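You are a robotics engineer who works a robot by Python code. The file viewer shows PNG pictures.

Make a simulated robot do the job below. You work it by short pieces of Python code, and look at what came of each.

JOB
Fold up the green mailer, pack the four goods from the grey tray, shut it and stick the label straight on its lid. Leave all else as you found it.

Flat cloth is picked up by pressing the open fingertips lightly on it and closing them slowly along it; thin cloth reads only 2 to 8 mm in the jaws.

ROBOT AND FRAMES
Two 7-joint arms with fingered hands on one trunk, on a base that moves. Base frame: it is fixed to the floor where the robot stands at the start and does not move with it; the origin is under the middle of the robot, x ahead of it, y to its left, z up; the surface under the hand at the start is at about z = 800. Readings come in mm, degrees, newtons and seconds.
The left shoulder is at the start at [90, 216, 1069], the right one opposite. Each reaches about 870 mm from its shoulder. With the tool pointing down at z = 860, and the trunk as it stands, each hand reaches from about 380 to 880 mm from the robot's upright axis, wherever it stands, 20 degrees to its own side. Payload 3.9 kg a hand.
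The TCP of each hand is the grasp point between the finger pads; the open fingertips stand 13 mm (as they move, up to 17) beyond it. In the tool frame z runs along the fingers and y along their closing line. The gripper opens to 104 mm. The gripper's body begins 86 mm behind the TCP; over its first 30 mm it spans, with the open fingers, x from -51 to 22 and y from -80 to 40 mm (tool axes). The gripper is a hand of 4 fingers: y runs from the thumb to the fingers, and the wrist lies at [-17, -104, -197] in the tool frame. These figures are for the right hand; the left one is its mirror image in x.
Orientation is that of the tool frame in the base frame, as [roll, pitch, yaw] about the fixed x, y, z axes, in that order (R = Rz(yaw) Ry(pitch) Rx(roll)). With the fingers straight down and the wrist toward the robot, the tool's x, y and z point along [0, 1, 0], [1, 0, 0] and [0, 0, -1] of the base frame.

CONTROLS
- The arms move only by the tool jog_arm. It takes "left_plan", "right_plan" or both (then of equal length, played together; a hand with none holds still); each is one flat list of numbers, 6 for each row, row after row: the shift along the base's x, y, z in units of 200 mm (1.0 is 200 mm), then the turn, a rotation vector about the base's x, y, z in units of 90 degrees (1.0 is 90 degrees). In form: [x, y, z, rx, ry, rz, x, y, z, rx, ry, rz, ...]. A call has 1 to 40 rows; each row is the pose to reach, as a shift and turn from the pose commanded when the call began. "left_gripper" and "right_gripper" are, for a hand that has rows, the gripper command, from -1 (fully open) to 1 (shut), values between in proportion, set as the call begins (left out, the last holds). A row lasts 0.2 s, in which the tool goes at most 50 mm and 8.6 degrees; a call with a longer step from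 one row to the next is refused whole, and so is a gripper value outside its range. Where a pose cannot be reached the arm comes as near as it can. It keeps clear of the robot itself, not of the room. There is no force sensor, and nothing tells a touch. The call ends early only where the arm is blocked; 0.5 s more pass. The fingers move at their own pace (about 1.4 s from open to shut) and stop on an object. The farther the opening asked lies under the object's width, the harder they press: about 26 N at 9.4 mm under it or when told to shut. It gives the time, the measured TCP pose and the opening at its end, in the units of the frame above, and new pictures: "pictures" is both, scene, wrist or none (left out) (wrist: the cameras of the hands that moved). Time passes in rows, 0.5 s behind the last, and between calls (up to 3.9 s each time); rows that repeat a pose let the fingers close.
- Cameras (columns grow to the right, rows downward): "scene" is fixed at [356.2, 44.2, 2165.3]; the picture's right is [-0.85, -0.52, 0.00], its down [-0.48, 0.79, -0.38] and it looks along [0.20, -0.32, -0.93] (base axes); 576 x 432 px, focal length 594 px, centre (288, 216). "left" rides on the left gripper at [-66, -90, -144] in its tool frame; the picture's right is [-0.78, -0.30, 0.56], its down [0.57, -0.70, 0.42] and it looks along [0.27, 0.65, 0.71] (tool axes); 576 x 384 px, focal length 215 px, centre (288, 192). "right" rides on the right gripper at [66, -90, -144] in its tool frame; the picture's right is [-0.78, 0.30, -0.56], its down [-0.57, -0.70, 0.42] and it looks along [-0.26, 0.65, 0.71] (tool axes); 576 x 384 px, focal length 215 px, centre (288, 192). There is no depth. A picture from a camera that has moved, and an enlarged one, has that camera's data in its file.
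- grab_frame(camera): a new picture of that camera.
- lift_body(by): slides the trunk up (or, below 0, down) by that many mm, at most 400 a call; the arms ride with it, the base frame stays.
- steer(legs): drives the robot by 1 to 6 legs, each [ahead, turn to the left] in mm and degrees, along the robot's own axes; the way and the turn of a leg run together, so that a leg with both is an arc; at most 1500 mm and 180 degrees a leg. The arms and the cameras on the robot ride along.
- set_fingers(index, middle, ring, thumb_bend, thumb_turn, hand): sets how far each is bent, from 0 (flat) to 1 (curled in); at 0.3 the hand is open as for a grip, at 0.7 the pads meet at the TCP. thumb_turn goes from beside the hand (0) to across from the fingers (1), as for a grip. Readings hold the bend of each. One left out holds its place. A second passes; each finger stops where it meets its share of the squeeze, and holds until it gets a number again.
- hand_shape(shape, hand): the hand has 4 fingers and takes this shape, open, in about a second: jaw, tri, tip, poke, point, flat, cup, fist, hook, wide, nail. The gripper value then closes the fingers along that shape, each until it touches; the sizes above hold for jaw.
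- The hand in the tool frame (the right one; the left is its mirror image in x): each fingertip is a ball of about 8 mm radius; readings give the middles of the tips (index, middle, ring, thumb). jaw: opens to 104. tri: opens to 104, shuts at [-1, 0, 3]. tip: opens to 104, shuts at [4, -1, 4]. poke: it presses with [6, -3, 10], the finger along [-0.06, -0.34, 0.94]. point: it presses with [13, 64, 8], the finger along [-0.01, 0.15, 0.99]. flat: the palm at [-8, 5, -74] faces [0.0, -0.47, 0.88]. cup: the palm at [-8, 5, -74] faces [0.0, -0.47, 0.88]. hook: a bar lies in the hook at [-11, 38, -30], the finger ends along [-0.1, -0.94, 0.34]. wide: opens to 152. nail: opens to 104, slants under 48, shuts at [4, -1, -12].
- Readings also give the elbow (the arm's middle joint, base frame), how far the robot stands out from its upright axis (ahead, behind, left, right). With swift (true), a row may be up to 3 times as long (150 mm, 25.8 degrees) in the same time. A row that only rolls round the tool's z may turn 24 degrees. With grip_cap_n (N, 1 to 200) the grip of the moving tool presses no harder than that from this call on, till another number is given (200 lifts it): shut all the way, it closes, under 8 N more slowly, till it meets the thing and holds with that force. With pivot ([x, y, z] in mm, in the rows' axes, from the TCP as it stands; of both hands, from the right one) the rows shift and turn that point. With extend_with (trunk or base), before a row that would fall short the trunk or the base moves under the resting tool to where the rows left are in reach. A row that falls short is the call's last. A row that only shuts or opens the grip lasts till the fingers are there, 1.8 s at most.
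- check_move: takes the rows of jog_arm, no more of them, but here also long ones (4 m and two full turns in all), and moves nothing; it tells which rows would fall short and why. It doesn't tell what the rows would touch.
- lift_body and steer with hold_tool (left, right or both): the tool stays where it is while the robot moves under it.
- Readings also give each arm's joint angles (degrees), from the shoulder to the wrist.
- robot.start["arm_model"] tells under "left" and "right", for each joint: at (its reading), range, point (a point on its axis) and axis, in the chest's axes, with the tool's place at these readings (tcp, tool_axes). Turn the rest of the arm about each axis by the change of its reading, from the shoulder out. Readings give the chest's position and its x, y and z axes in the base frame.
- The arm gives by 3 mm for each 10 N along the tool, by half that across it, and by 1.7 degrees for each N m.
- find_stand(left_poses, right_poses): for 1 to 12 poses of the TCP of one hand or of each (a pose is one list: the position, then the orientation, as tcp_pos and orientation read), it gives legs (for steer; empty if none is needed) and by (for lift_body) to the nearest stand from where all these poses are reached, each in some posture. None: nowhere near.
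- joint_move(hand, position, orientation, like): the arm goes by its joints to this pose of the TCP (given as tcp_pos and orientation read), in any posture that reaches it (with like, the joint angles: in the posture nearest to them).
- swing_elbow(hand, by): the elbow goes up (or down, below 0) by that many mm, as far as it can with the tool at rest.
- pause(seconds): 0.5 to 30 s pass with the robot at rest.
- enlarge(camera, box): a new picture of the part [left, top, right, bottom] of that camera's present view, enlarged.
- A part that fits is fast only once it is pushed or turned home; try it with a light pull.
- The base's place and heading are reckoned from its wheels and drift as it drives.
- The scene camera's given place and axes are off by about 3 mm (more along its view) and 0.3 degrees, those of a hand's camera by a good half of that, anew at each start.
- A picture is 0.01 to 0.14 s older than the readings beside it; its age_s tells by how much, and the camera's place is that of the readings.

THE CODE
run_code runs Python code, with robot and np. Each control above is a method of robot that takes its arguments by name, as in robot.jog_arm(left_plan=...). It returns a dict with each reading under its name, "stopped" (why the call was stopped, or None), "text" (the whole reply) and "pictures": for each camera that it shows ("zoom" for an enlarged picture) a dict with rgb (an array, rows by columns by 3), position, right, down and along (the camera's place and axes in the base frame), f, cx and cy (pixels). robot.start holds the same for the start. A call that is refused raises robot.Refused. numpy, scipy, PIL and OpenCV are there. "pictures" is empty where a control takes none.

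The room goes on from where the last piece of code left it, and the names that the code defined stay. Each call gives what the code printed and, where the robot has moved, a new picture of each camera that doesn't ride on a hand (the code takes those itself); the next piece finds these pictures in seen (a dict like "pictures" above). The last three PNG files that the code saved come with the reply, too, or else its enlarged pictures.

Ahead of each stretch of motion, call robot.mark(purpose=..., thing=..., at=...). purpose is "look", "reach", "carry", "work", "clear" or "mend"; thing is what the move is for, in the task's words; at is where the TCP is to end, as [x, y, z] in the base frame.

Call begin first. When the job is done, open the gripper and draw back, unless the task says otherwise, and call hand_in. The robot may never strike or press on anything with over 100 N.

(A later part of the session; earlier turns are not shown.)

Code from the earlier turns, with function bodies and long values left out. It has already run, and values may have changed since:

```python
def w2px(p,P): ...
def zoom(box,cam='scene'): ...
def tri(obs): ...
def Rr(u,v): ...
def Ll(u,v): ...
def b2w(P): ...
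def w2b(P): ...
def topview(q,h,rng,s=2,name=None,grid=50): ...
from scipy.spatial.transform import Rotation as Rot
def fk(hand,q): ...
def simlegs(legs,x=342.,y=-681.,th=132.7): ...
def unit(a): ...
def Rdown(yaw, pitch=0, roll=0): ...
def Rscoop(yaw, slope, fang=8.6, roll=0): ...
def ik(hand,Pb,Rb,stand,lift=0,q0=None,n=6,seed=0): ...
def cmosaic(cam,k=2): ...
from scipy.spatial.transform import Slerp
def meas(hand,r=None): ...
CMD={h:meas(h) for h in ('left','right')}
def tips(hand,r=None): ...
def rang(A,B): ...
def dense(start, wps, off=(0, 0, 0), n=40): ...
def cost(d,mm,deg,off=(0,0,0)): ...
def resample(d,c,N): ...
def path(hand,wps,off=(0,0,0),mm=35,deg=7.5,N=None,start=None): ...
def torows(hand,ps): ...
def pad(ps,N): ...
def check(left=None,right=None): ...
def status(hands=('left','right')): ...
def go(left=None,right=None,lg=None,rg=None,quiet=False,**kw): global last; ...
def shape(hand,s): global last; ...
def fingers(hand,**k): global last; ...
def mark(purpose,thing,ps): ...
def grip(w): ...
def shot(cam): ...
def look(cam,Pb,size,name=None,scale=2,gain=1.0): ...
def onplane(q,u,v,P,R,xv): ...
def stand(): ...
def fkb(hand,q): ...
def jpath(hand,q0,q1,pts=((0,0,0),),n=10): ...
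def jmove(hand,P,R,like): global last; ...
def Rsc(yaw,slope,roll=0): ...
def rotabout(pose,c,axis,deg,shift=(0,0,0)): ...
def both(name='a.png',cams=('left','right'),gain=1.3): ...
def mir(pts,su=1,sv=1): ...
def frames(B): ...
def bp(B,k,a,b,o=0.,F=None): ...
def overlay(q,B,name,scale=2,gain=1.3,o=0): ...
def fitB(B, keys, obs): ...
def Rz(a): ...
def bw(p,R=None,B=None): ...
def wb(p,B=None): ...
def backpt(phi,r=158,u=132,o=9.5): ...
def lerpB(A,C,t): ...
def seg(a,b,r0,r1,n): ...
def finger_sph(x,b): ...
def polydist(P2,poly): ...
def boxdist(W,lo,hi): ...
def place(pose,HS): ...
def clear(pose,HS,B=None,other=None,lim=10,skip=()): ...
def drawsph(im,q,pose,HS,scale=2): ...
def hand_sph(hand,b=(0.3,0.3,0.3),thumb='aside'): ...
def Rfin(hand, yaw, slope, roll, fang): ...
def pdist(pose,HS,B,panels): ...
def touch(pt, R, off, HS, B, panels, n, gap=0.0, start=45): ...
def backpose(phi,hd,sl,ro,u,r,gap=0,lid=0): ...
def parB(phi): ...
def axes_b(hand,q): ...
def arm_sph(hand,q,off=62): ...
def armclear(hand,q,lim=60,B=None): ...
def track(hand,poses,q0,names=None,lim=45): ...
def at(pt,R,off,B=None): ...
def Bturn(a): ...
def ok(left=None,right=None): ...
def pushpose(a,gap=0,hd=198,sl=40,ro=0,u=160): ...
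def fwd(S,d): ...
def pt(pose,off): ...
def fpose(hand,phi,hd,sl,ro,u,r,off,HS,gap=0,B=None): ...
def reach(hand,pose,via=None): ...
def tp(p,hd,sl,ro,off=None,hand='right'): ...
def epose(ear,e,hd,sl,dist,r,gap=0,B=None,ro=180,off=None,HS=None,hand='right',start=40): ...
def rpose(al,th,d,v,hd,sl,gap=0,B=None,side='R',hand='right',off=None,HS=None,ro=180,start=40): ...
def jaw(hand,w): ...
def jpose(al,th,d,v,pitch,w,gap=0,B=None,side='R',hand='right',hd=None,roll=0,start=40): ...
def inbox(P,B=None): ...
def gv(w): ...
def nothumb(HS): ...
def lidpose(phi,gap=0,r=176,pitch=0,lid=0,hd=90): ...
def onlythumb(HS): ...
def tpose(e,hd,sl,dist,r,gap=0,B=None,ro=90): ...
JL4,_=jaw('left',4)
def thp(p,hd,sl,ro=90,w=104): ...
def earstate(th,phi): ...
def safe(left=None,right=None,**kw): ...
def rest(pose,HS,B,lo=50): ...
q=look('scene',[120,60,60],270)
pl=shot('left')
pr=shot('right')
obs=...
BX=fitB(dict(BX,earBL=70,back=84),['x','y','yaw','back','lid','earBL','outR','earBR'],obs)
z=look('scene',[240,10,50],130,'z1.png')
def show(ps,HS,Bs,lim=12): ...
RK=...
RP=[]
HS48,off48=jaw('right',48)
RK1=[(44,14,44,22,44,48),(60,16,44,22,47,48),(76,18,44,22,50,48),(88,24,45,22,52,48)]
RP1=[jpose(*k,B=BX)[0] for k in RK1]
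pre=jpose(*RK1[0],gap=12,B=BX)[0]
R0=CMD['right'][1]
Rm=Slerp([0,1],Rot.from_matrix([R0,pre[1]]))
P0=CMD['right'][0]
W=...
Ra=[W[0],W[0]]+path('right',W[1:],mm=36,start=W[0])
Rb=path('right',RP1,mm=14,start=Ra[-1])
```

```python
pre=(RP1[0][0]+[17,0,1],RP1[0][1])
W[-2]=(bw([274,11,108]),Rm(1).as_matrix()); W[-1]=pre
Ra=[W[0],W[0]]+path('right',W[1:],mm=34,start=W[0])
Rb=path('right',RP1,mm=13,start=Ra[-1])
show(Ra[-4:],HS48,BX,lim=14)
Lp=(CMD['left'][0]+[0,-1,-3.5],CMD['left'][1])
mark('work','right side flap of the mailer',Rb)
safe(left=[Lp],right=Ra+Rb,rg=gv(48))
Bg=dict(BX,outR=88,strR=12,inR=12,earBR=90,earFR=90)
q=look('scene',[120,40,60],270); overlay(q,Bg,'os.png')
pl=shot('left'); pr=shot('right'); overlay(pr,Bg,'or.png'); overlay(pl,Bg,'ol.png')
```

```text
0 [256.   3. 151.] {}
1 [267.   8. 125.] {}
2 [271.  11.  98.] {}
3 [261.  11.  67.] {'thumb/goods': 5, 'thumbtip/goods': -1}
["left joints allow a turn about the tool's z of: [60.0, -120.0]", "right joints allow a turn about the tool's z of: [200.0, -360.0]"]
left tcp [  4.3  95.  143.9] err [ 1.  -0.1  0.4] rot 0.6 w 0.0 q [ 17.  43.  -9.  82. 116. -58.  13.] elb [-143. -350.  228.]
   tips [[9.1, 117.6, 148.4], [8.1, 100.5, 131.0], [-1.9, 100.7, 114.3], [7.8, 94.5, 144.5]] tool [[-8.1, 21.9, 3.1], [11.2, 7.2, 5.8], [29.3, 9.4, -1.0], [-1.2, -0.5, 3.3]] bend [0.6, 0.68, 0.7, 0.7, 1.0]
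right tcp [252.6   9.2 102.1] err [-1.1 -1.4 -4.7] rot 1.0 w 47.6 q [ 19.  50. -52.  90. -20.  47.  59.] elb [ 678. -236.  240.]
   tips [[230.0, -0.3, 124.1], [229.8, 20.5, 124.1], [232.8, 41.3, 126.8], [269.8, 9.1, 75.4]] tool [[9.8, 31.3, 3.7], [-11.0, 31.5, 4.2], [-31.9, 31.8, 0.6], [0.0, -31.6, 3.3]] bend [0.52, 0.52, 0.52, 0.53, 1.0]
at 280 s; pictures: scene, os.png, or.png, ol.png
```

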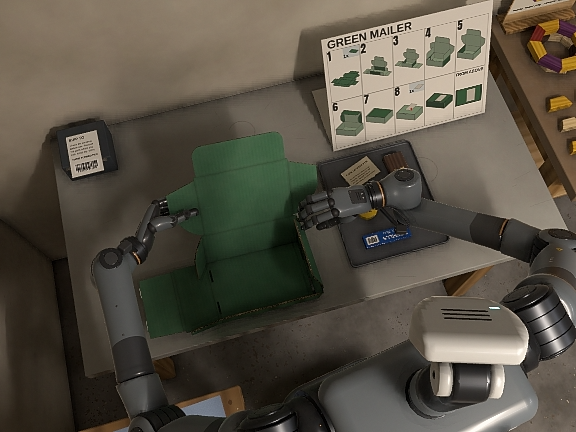

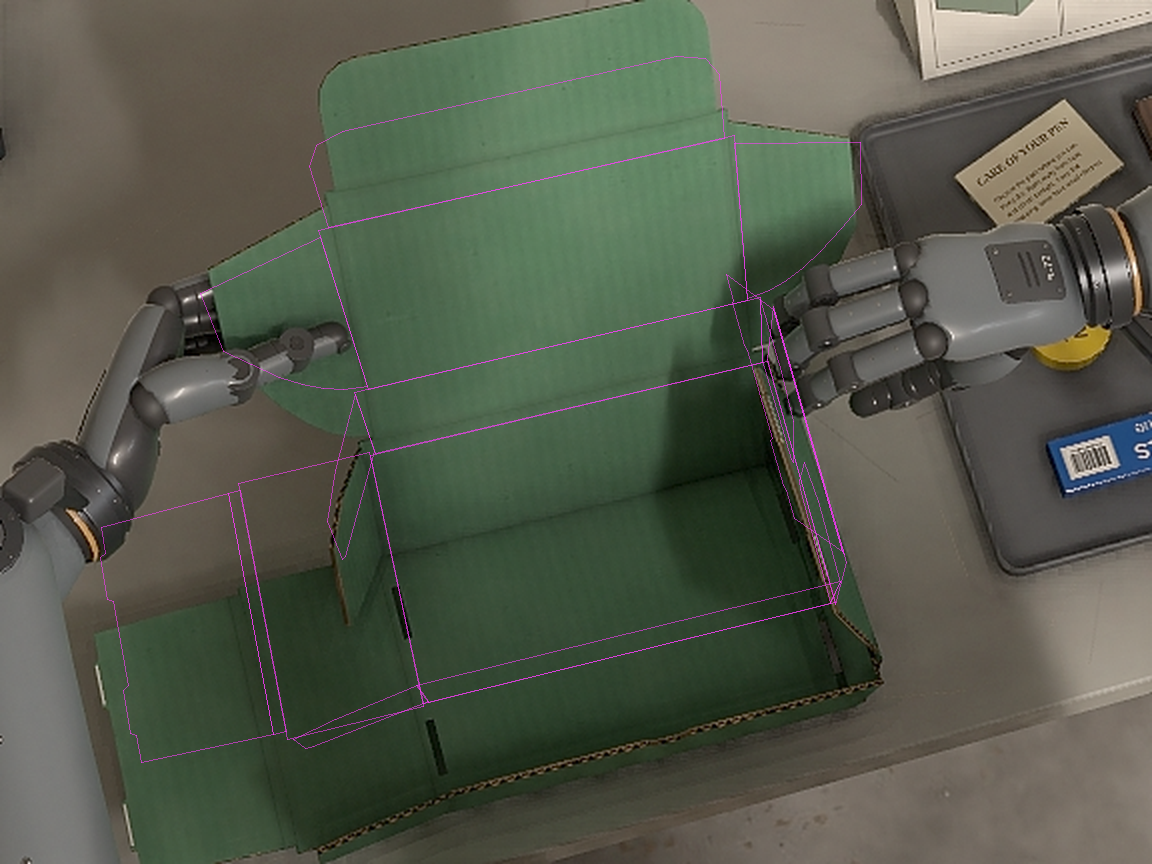

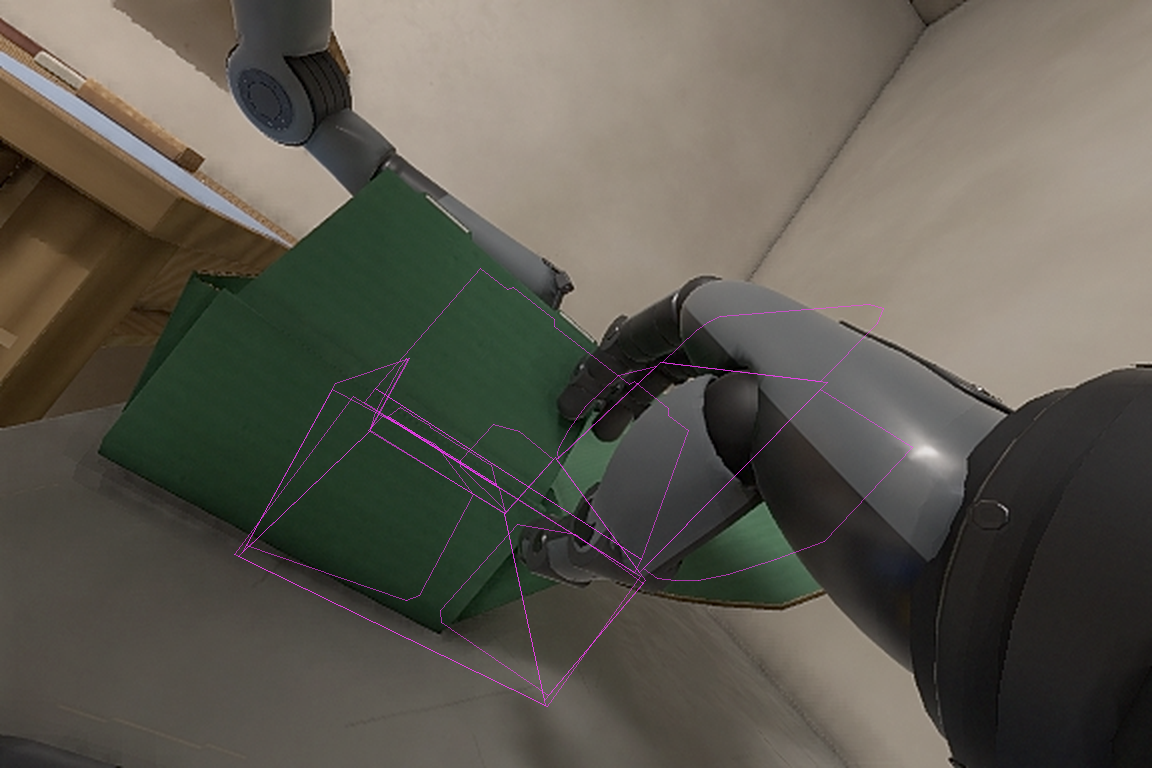

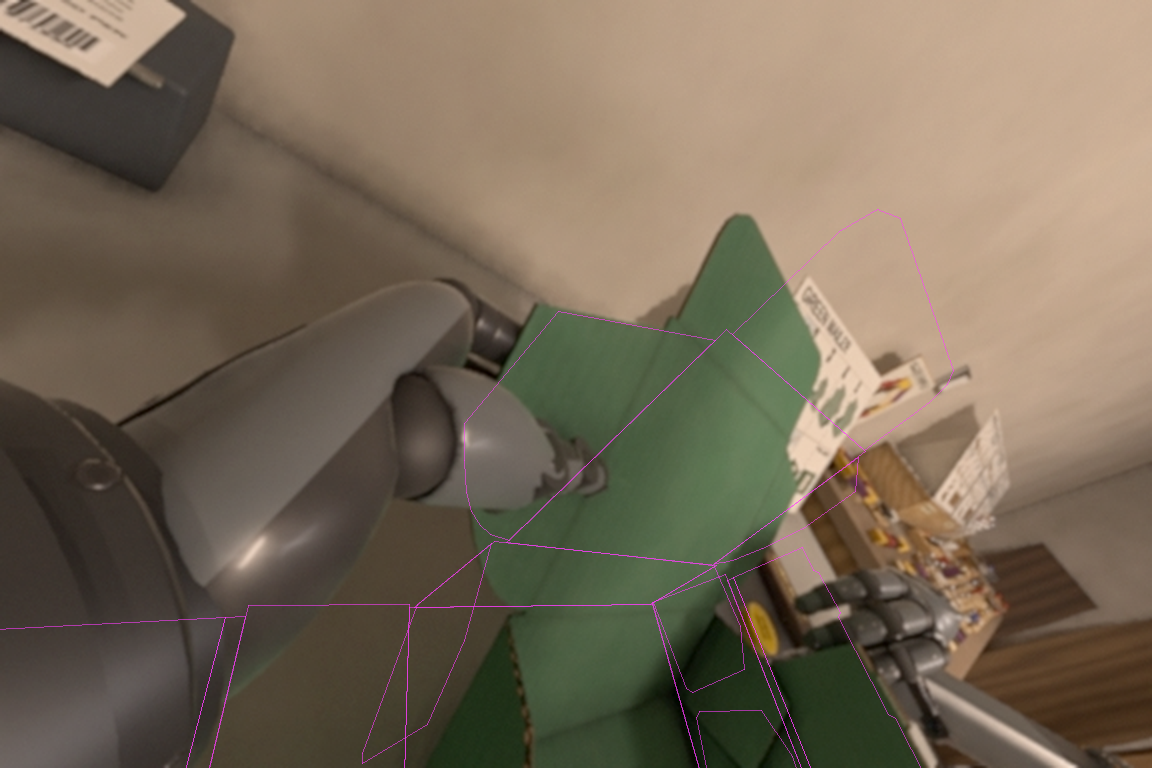

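```python
obs=[(q,'dustL',-173,267,210,269),(q,'dustR',173,267,851,137),(q,'inL',-273.5,69.5,96,633),(q,'lid',-107,296,328,192),(q,'lid',107,296,727,108),(pl,'dustL',-173,267,536,303),(pl,'lid',-107,296,668,319),(q,'back',-114.5,150,362,441),(q,'earBL',-185,82,347,624),(q,'earBL',-185,132,332,553),(q,'base',117.5,75,772,466),(pr,'base',117.5,-75,101,451),(pr,'base',117.5,75,441,631),(pr,'inR',273.5,-69.5,388,168),(pr,'front',114.5,-150.5,194,273),(q,'front',114.5,-150.5,880,683),(q,'inR',273.5,-69.5,836,610),(pr,'outR',193.5,-76.5,221,290),(pl,'inR',273.5,69.5,856,645),(q,'base',-111.5,25,408,638),(q,'base',-111.5,-25,430,720)]
Bs=dict(BX,y=-55,back=55,outR=82,strR=10,inR=10)
B1=fitB(Bs,['x','y','yaw','back','lid','dustL','earBL','outR','inR','front'],obs)
B2=fitB(Bs,['x','y','yaw','back','lid','dustL','earBL','outR','inR','front','pitch','roll','z'],obs)
overlay(q,B2,'os.png');overlay(pr,B2,'or.png'); overlay(pl,B2,'ol.png')
for h in ('left','right'): print([inbox(t,B2).round().tolist() for t in tips(h)])
F=frames(B2); print([(F['dustL'][0].T@(t-F['dustL'][1])).round().tolist() for t in tips('left')]); print([(F['inR'][0].T@(t-F['inR'][1])).round().tolist() for t in tips('right')])
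```

```text
{'x': 113.5, 'y': -53.1, 'yaw': -2.8, 'back': 58.8, 'lid': -4.6, 'dustL': 9.0, 'earBL': 68.5, 'outR': 90.5, 'inR': 0.0, 'front': 80.3} res mm [11.3  5.3 14.3  9.6  8.7 14.1 15.9  0.6  2.6  1.5 11.  12.6  9.7  8.4
  8.3 12.9  7.   6.8  5.6  7.6  6. ]
{'x': 112.3, 'y': -61.5, 'yaw': 0.2, 'back': 58.1, 'lid': -6.3, 'dustL': -4.0, 'earBL': 66.8, 'outR': 91.1, 'inR': 12.6, 'front': 81.4, 'pitch': -2.2, 'roll': 5.9, 'z': 18.4} res mm [2.  1.3 2.4 1.7 1.7 2.  1.8 2.2 1.2 0.7 5.3 5.  2.2 2.5 1.1 1.4 3.  1.8
 6.7 1.8 1.8]
[[-103.0, 179.0, 148.0], [-104.0, 162.0, 131.0], [-114.0, 162.0, 114.0], [-104.0, 156.0, 145.0]]
[[118.0, 61.0, 124.0], [118.0, 82.0, 124.0], [121.0, 102.0, 127.0], [158.0, 70.0, 75.0]]
[[-116.0, 236.0, -8.0], [-115.0, 211.0, -7.0], [-124.0, 198.0, -18.0], [-116.0, 218.0, 7.0]]
[[237.0, 56.0, -7.0], [238.0, 77.0, -7.0], [240.0, 98.0, -11.0], [179.0, 67.0, -30.0]]
at 280 s; pictures: os.png, or.png, ol.png
```

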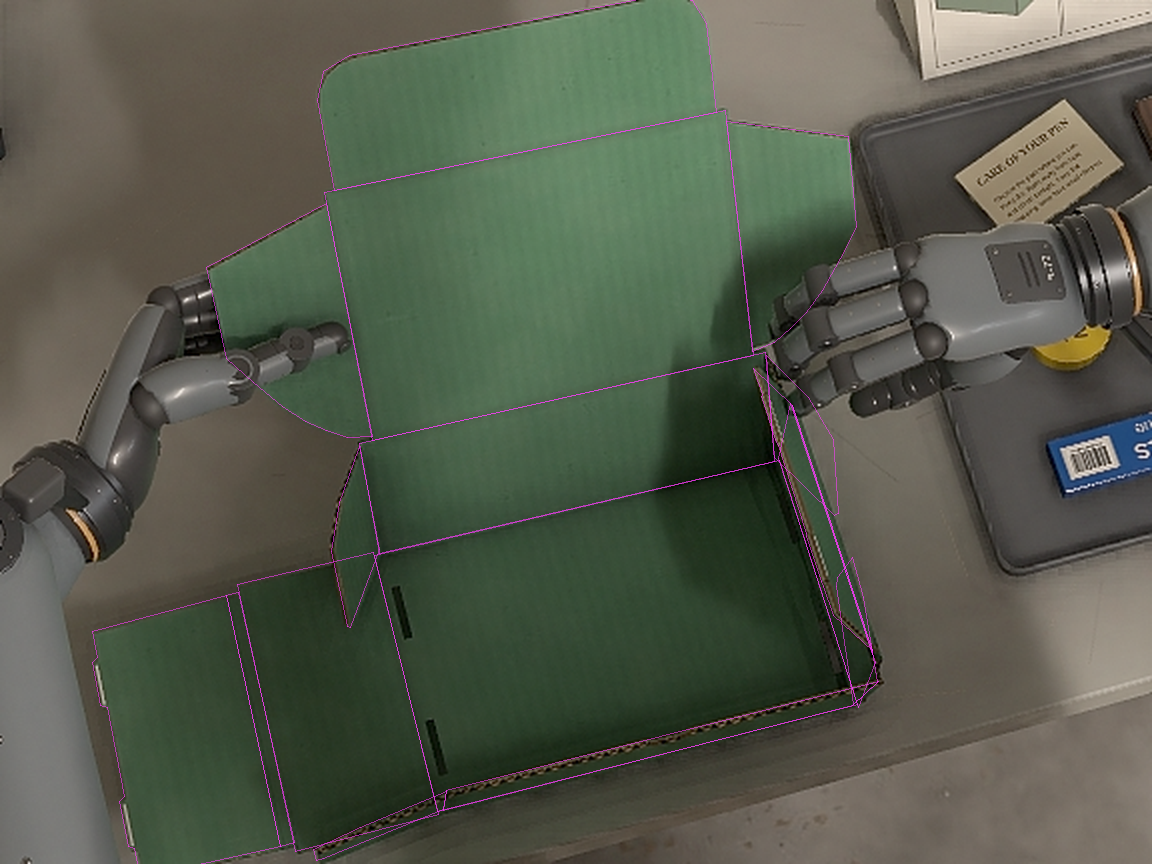

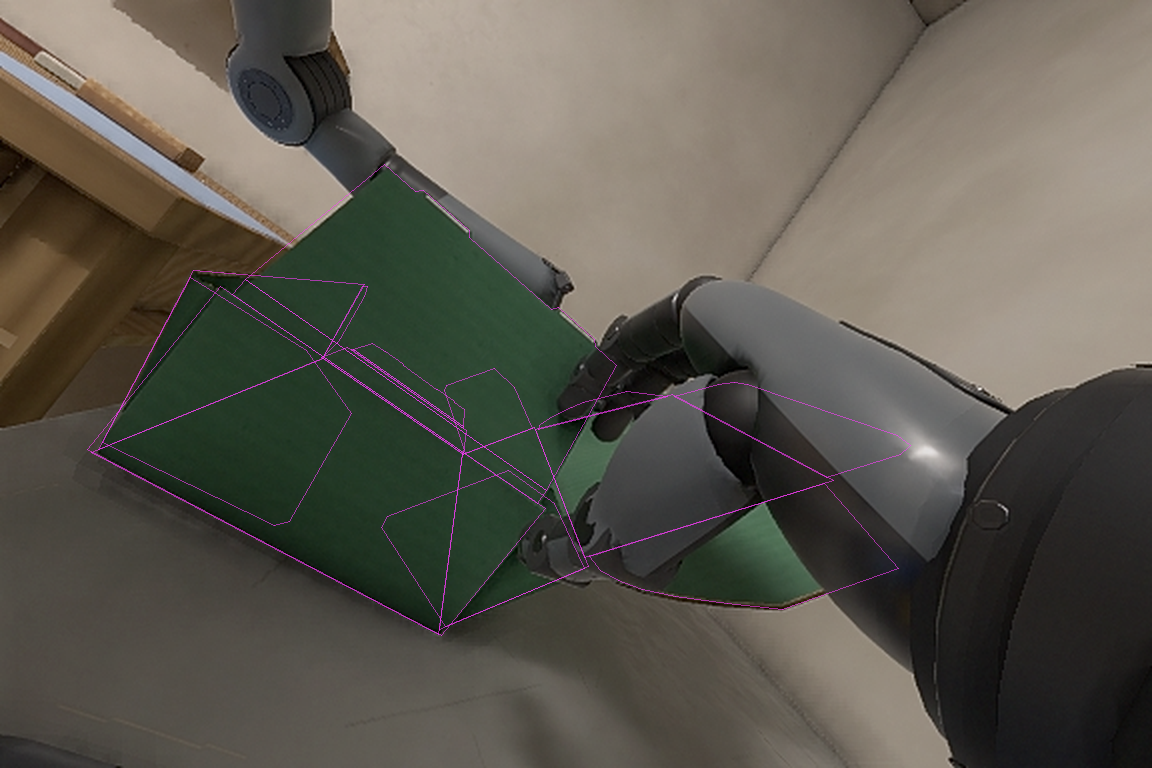

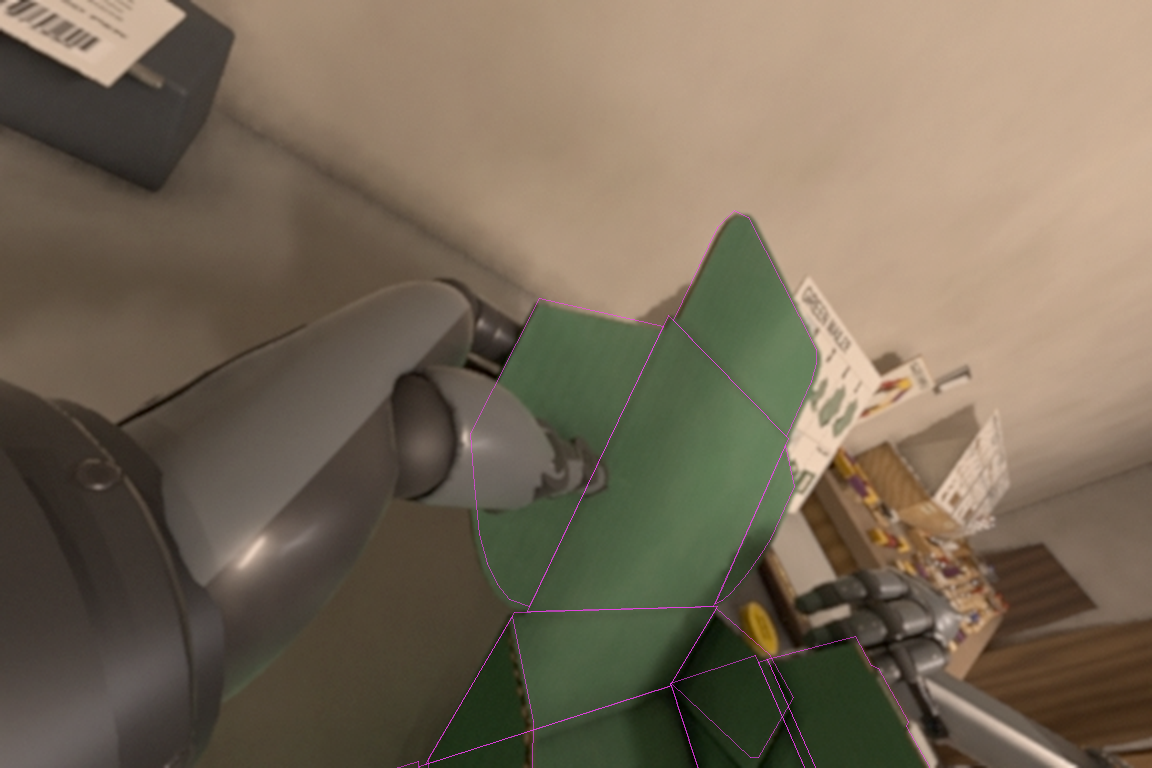

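```python
def relpose(pose,B,k):
    R,t=frames(B)[k]; return (R.T@(pose[0]-t),R.T@pose[1])
def abspose(rel,B,k):
    R,t=frames(B)[k]; return (t+R@rel[0],R@rel[1])
def mixB(A,B,t): return {k:A[k]+(B[k]-A[k])*t for k in A}
relL=relpose(CMD['left'],B2,'dustL')
Bt=dict(B2,z=1.5,pitch=0,roll=0,back=86,lid=-5,outR=50,strR=7,inR=7,earBR=78,earFR=82,x=114,y=-60,yaw=0)
Ls=[abspose(relL,mixB(B2,Bt,t),'dustL') for t in np.linspace(0,1,9)[1:]]
for p in Ls: print(p[0].round(),p[1][:,2].round(2),p[1][:,1].round(2))
track('left',Ls[1::2],[17,43,-9,82,116,-58,13],lim=40)
print(clear(Ls[-1],JL4,Bt,lim=15,skip=('dustL','lid')))
BX=Bt
pre2=jpose(50,14,44,22,45,48,B=Bt)[0]; pre2=(pre2[0]+[20,0,0],pre2[1])
P0,R0=CMD['right']
W=[(P0+[40,0,-10],R0),(P0+[85,-4,-24],pre2[1]),(pre2[0]+[10,30,2],pre2[1]),pre2]
Rr=path('right',W,mm=22); print([w[0].round() for w in W],len(Rr)); show(Rr,HS48,Bt,lim=8)
print(ok(left=pad(Ls,len(Rr)),right=Rr))
```

```text
[  2.  87. 146.] [ 0.99 -0.03 -0.16] [ 0.02  1.   -0.07]
[  2.  79. 147.] [ 0.99 -0.03 -0.15] [ 0.03  1.   -0.  ]
[  0.  71. 148.] [ 0.99 -0.02 -0.14] [0.03 1.   0.07]
[ -1.  62. 148.] [ 0.99 -0.02 -0.13] [0.03 0.99 0.14]
[ -2.  53. 148.] [ 0.99 -0.01 -0.12] [0.04 0.98 0.2 ]
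[ -4.  44. 147.] [ 0.99 -0.01 -0.11] [0.03 0.96 0.27]
[ -5.  35. 146.] [ 1.   -0.   -0.09] [0.03 0.94 0.34]
[ -7.  26. 143.] [ 1.    0.   -0.08] [0.03 0.92 0.4 ]
0 0.0 [ 12.  27.   8.  85. 104. -70.   9.] elb [ -91. -355.  181.] wr [-198.  -20.  161.] {}
1 0.0 [ 10.  25.  12.  85. 108. -72.   0.] elb [ -80. -365.  172.] wr [-201.  -35.  143.] {}
2 0.0 [  8.  22.  15.  84. 112. -76.  -9.] elb [ -70. -374.  165.] wr [-204.  -50.  124.] {'elbow/table2': 40}
3 0.0 [  7.  21.  17.  82. 117. -80. -19.] elb [ -62. -380.  160.] wr [-207.  -64.  102.] {'upper/table2': 38, 'elbow/table2': 28}
{}
[array([294.,  11.,  97.]), array([339.,   7.,  83.]), array([376., -19.,  79.]), array([366., -49.,  77.])] 8
0 [160.  71. 102.] {'middle/dustR': -4, 'middletip/dustR': -4, 'ring/dustR': -2, 'ringtip/dustR': 8, 'thumbtip/strR': 2, 'thumb/inR': 1, 'thumbtip/inR': -7}
1 [180.  71.  97.] {'middle/dustR': -5, 'middletip/dustR': -5, 'ring/dustR': 2}
2 [200.  69.  91.] {'middle/dustR': 1, 'ring/dustR': 8, 'index/inR': -4, 'indextip/inR': 6}
3 [219.  67.  85.] {'index/inR': -6, 'indextip/inR': -5, 'middle/inR': -3, 'middletip/inR': -1}
4 [237.  58.  82.] {'middle/inR': 3}
5 [254.  46.  80.] {}
6 [258.  31.  78.] {}
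7 [252.  11.  77.] {}
every row is in reach
at 280 s; pictures: scene
```

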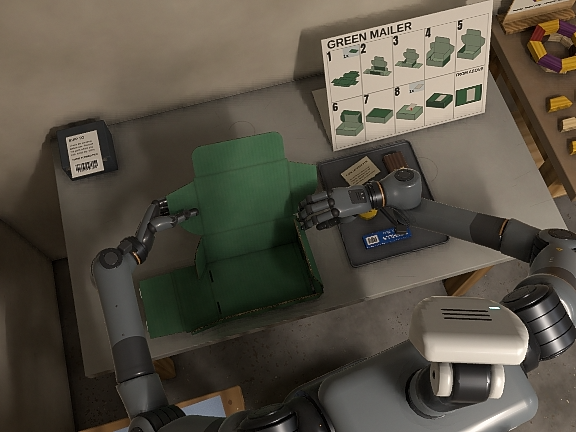

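```python
Ls2=Ls+[(Ls[-1][0]+[0,0,-2.5],Ls[-1][1])]
mark('mend','mailer: set the base down with the back wall upright',Ls2)
safe(left=Ls2,right=Rr)
q=look('scene',[120,0,60],270); overlay(q,Bt,'os.png')
pl=shot('left'); pr=shot('right'); overlay(pr,Bt,'or.png'); overlay(pl,Bt,'ol.png')
```

```text
["left joints allow a turn about the tool's z of: [50.0, -170.0]", "right joints allow a turn about the tool's z of: [210.0, -360.0]"]
left tcp [ -7.1  27.6 140.7] err [-0.2  1.5 -0.1] rot 0.1 w 0.0 q [  7.  31.   7.  80. 130. -73. -24.] elb [-102. -390.  181.]
   tips [[-2.7, 45.6, 157.9], [-1.9, 38.7, 132.9], [-10.1, 47.9, 117.8], [-3.7, 26.7, 141.3]] tool [[-8.8, 23.5, 3.0], [11.2, 7.2, 5.8], [29.3, 9.4, -1.0], [-1.2, -0.5, 3.3]] bend [0.59, 0.69, 0.7, 0.7, 1.0]
right tcp [366.8 -49.9  74.5] err [ 1.  -0.9 -2.6] rot 0.9 w 47.4 q [  6.  66. -47.  98. -19.  53.  54.] elb [ 743. -296.  291.]
   tips [[340.4, -60.4, 93.8], [341.2, -39.3, 93.6], [343.3, -18.4, 96.4], [387.0, -49.6, 50.0]] tool [[10.1, 32.4, 4.7], [-11.0, 31.5, 4.2], [-31.9, 31.8, 0.6], [0.0, -31.6, 3.3]] bend [0.51, 0.52, 0.52, 0.53, 1.0]
at 282 s; pictures: scene, os.png, or.png, ol.png
```

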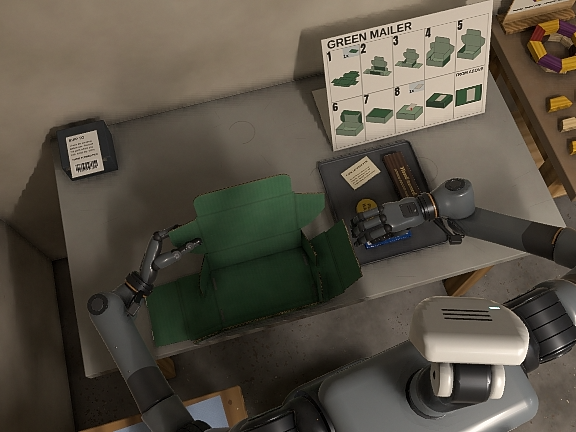

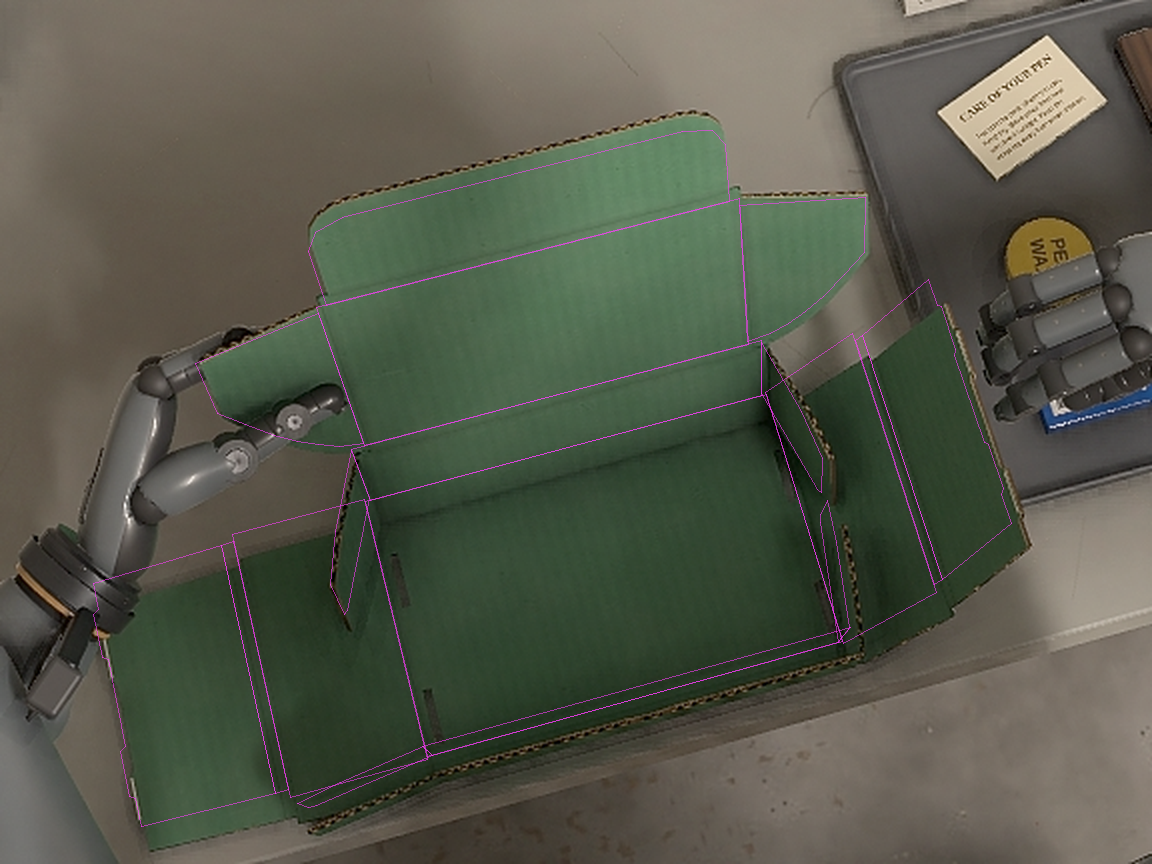

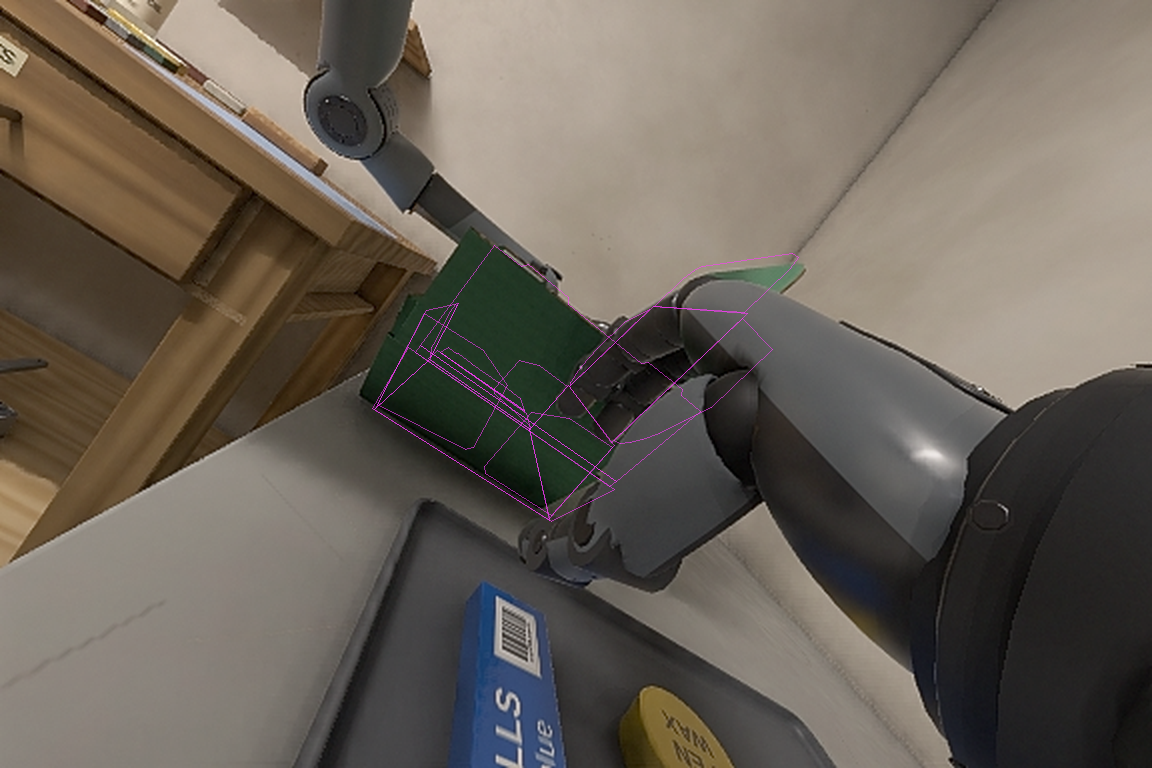

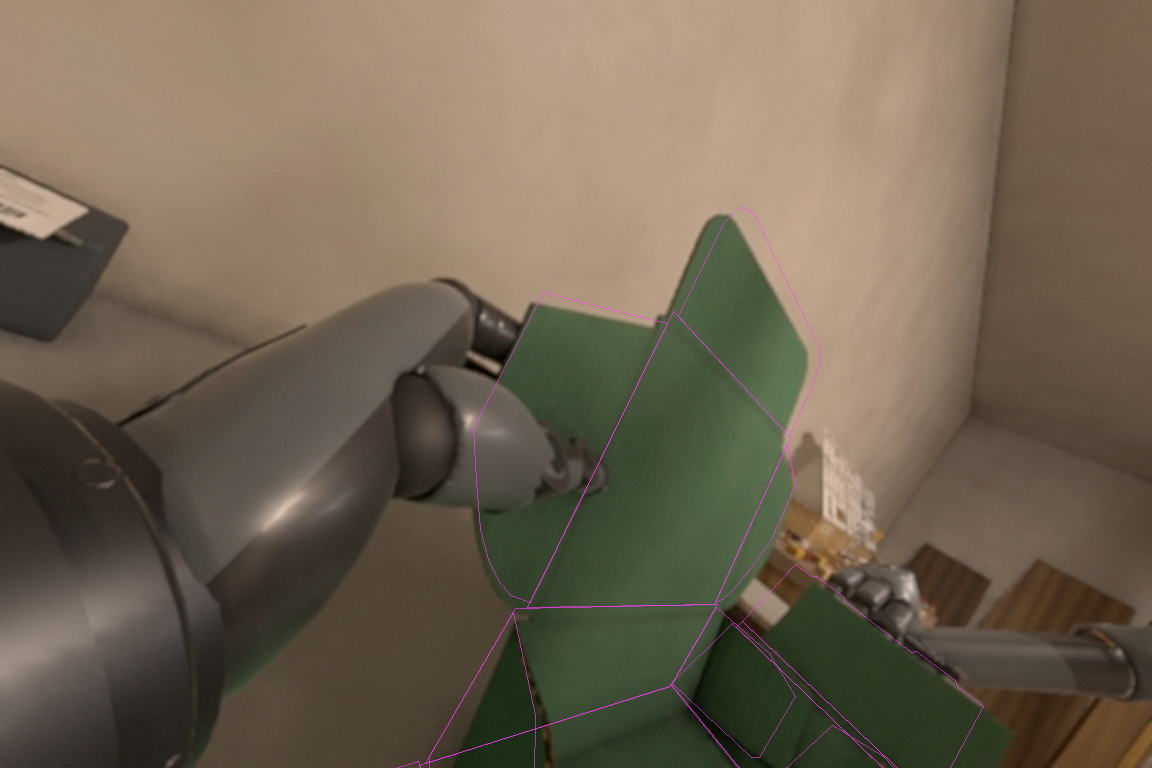

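```python
obs=[(q,'dustL',-173,267,199,358),(q,'dustR',173,267,867,194),(q,'inL',-273.5,-69.5,150,850),(q,'lid',-107,296,319,297),(q,'lid',107,296,738,187),(pl,'dustL',-173,267,531,304),(pl,'lid',-107,296,657,317),(q,'back',-114.5,150,356,456),(q,'earBL',-185,82,349,631),(q,'base',117.5,75,770,420),(pr,'base',117.5,-75,360,396),(pr,'inR',273.5,-69.5,469,230),(q,'front',114.5,-150.5,862,657),(q,'inR',273.5,-69.5,1029,545),(q,'inR',273.5,69.5,945,306),(q,'outR',193.5,-76.5,953,617),(q,'base',-111.5,25,405,606),(q,'base',-111.5,-25,428,689),(q,'earFL',-185,-132,311,829),(q,'earFR',185,-132,844,526),(q,'earBR',185,82,835,503),(pl,'inR',273.5,69.5,818,585),(pl,'back',-114.5,150,519,619)]
Bs=dict(Bt,y=-72,back=78)
B1=fitB(Bs,['x','y','yaw','back','lid','dustL','earBL','outR','inR','front','earFR','earBR'],obs)
B2=fitB(Bs,['x','y','yaw','back','lid','dustL','earBL','outR','inR','front','earFR','earBR','pitch','roll','z'],obs)
F=frames(B2); print([(F['dustL'][0].T@(t-F['dustL'][1])).round().tolist() for t in tips('left')])
overlay(q,B2,'os.png')
```

```text
{'x': 115.4, 'y': -74.9, 'yaw': -0.2, 'back': 77.5, 'lid': -1.0, 'dustL': -3.2, 'earBL': 66.4, 'outR': 47.2, 'inR': 8.9, 'front': 80.8, 'earFR': 79.9, 'earBR': 75.3} res mm [0.9 1.3 1.  0.8 0.9 2.1 1.1 0.4 0.4 4.1 5.1 3.8 0.6 2.9 1.2 1.  0.4 1.9
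 2.7 0.3 1.5 9.  0.9]
{'x': 115.8, 'y': -74.6, 'yaw': -0.3, 'back': 77.7, 'lid': -1.1, 'dustL': -3.1, 'earBL': 66.2, 'outR': 46.4, 'inR': 10.0, 'front': 80.6, 'earFR': 79.9, 'earBR': 75.6, 'pitch': 0.1, 'roll': -0.3, 'z': 1.3} res mm [0.8 1.3 0.4 1.1 1.2 1.1 0.5 0.4 0.6 4.6 4.7 4.  0.6 3.  1.6 0.8 0.7 1.5
 2.7 0.3 1.5 8.7 0.2]
[[-119.0, 238.0, -8.0], [-118.0, 212.0, -7.0], [-127.0, 200.0, -19.0], [-119.0, 218.0, 7.0]]
at 282 s; pictures: os.png
```

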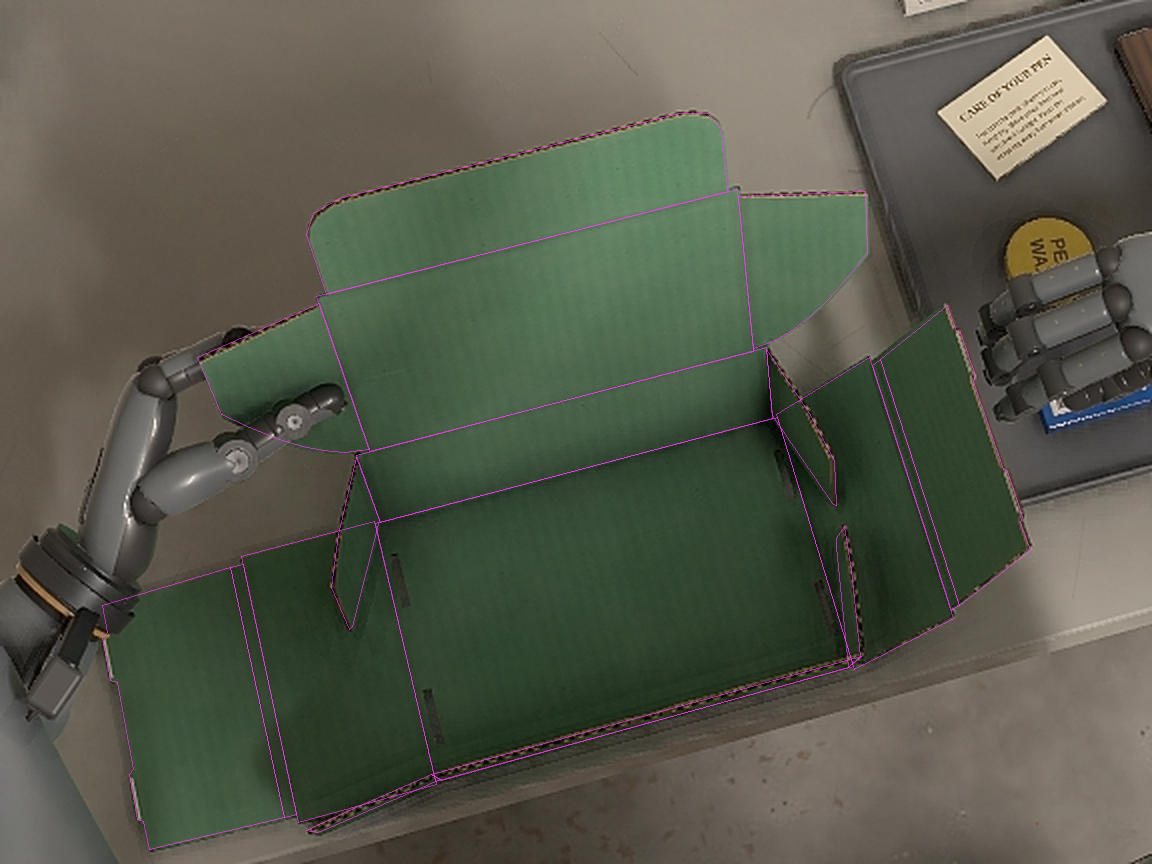

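```python
BX=dict(B2,z=1.5,pitch=0,roll=0)
hinge=bw([0,75,1.5]); ax=Rz(BX['yaw'])@[1,0,0]
P0,R0=CMD['left']; pinch=P0+R0@[0,7,3]
def Lrot(a,extra,dz):
    p=rotabout((P0,R0),hinge,ax,a); c=p[0]+p[1]@[0,7,3]
    p=rotabout(p,c,ax,extra); return (p[0]+[0,0,-dz],p[1])
Ls=[Lrot(0,0.5,1.5),Lrot(0,1,2.5)]+[Lrot(9*t,1+2*t,2.5+1.0*t) for t in np.linspace(0,1,9)[1:]]
print([p[0].round(1).tolist() for p in Ls])
RK1=[(47,16,44,18,45,48),(60,16,44,18,47,48),(76,18,44,18,50,48),(88,24,45,18,52,48)]
RP1=[jpose(*k,B=BX)[0] for k in RK1]
Rb=path('right',[(RP1[0][0]+[12,0,0],RP1[0][1])]+RP1,mm=13)
print(len(Rb),ok(left=pad(Ls,len(Rb)),right=Rb))
track('left',Ls[-1:],[7,31,7,80,130,-73,-24],lim=40)
mark('work','right side flap of the mailer',Rb)
safe(left=Ls,right=Rb)
Bg=dict(BX,outR=88,strR=12,inR=12,earBR=90,earFR=90,back=87,lid=0)
q=look('scene',[120,-10,60],270); overlay(q,Bg,'os.png')
pl=shot('left'); pr=shot('right'); overlay(pr,Bg,'or.png'); overlay(pl,Bg,'ol.png')
```

```text
[[-6.8, 26.1, 139.2], [-6.8, 26.1, 138.2], [-6.8, 23.4, 138.5], [-6.8, 20.7, 138.8], [-6.9, 18.0, 139.0], [-6.9, 15.2, 139.1], [-6.9, 12.5, 139.2], [-6.9, 9.7, 139.3], [-6.9, 7.0, 139.3], [-6.9, 4.2, 139.2]]
11 every row is in reach
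0 0.0 [  6.  19.  19.  80. 123. -85. -32.] elb [ -56. -384.  157.] wr [-207.  -75.   80.] {'upper/table2': 35, 'elbow/table2': 18}
["left joints allow a turn about the tool's z of: [40.0, -190.0]", "right joints allow a turn about the tool's z of: [200.0, -250.0]"]
left tcp [ -6.1   4.8 141.3] err [0.9 0.6 2.1] rot 0.1 w 0.0 q [  5.  27.  11.  78. 132. -80. -36.] elb [ -85. -394.  171.]
   tips [[-1.2, 19.1, 162.7], [-0.9, 17.3, 136.0], [-9.0, 29.5, 123.2], [-3.4, 5.3, 143.0]] tool [[-9.3, 24.2, 3.5], [11.2, 7.2, 5.8], [29.3, 9.4, -1.0], [-1.3, 1.4, 2.5]] bend [0.58, 0.69, 0.7, 0.7, 1.0]
right tcp [250.2 -68.3 102.8] err [ 0.8 -0.  -4. ] rot 1.0 w 47.7 q [ 10.  55. -52. 104. -22.  41.  56.] elb [ 705. -278.  245.]
   tips [[228.2, -78.5, 125.1], [227.1, -57.5, 124.7], [229.6, -36.6, 127.3], [267.4, -68.2, 76.1]] tool [[10.0, 31.2, 3.2], [-11.0, 31.5, 4.2], [-31.9, 31.8, 0.6], [0.0, -31.6, 3.3]] bend [0.53, 0.52, 0.52, 0.53, 1.0]
at 285 s; pictures: scene, os.png, or.png, ol.png
```

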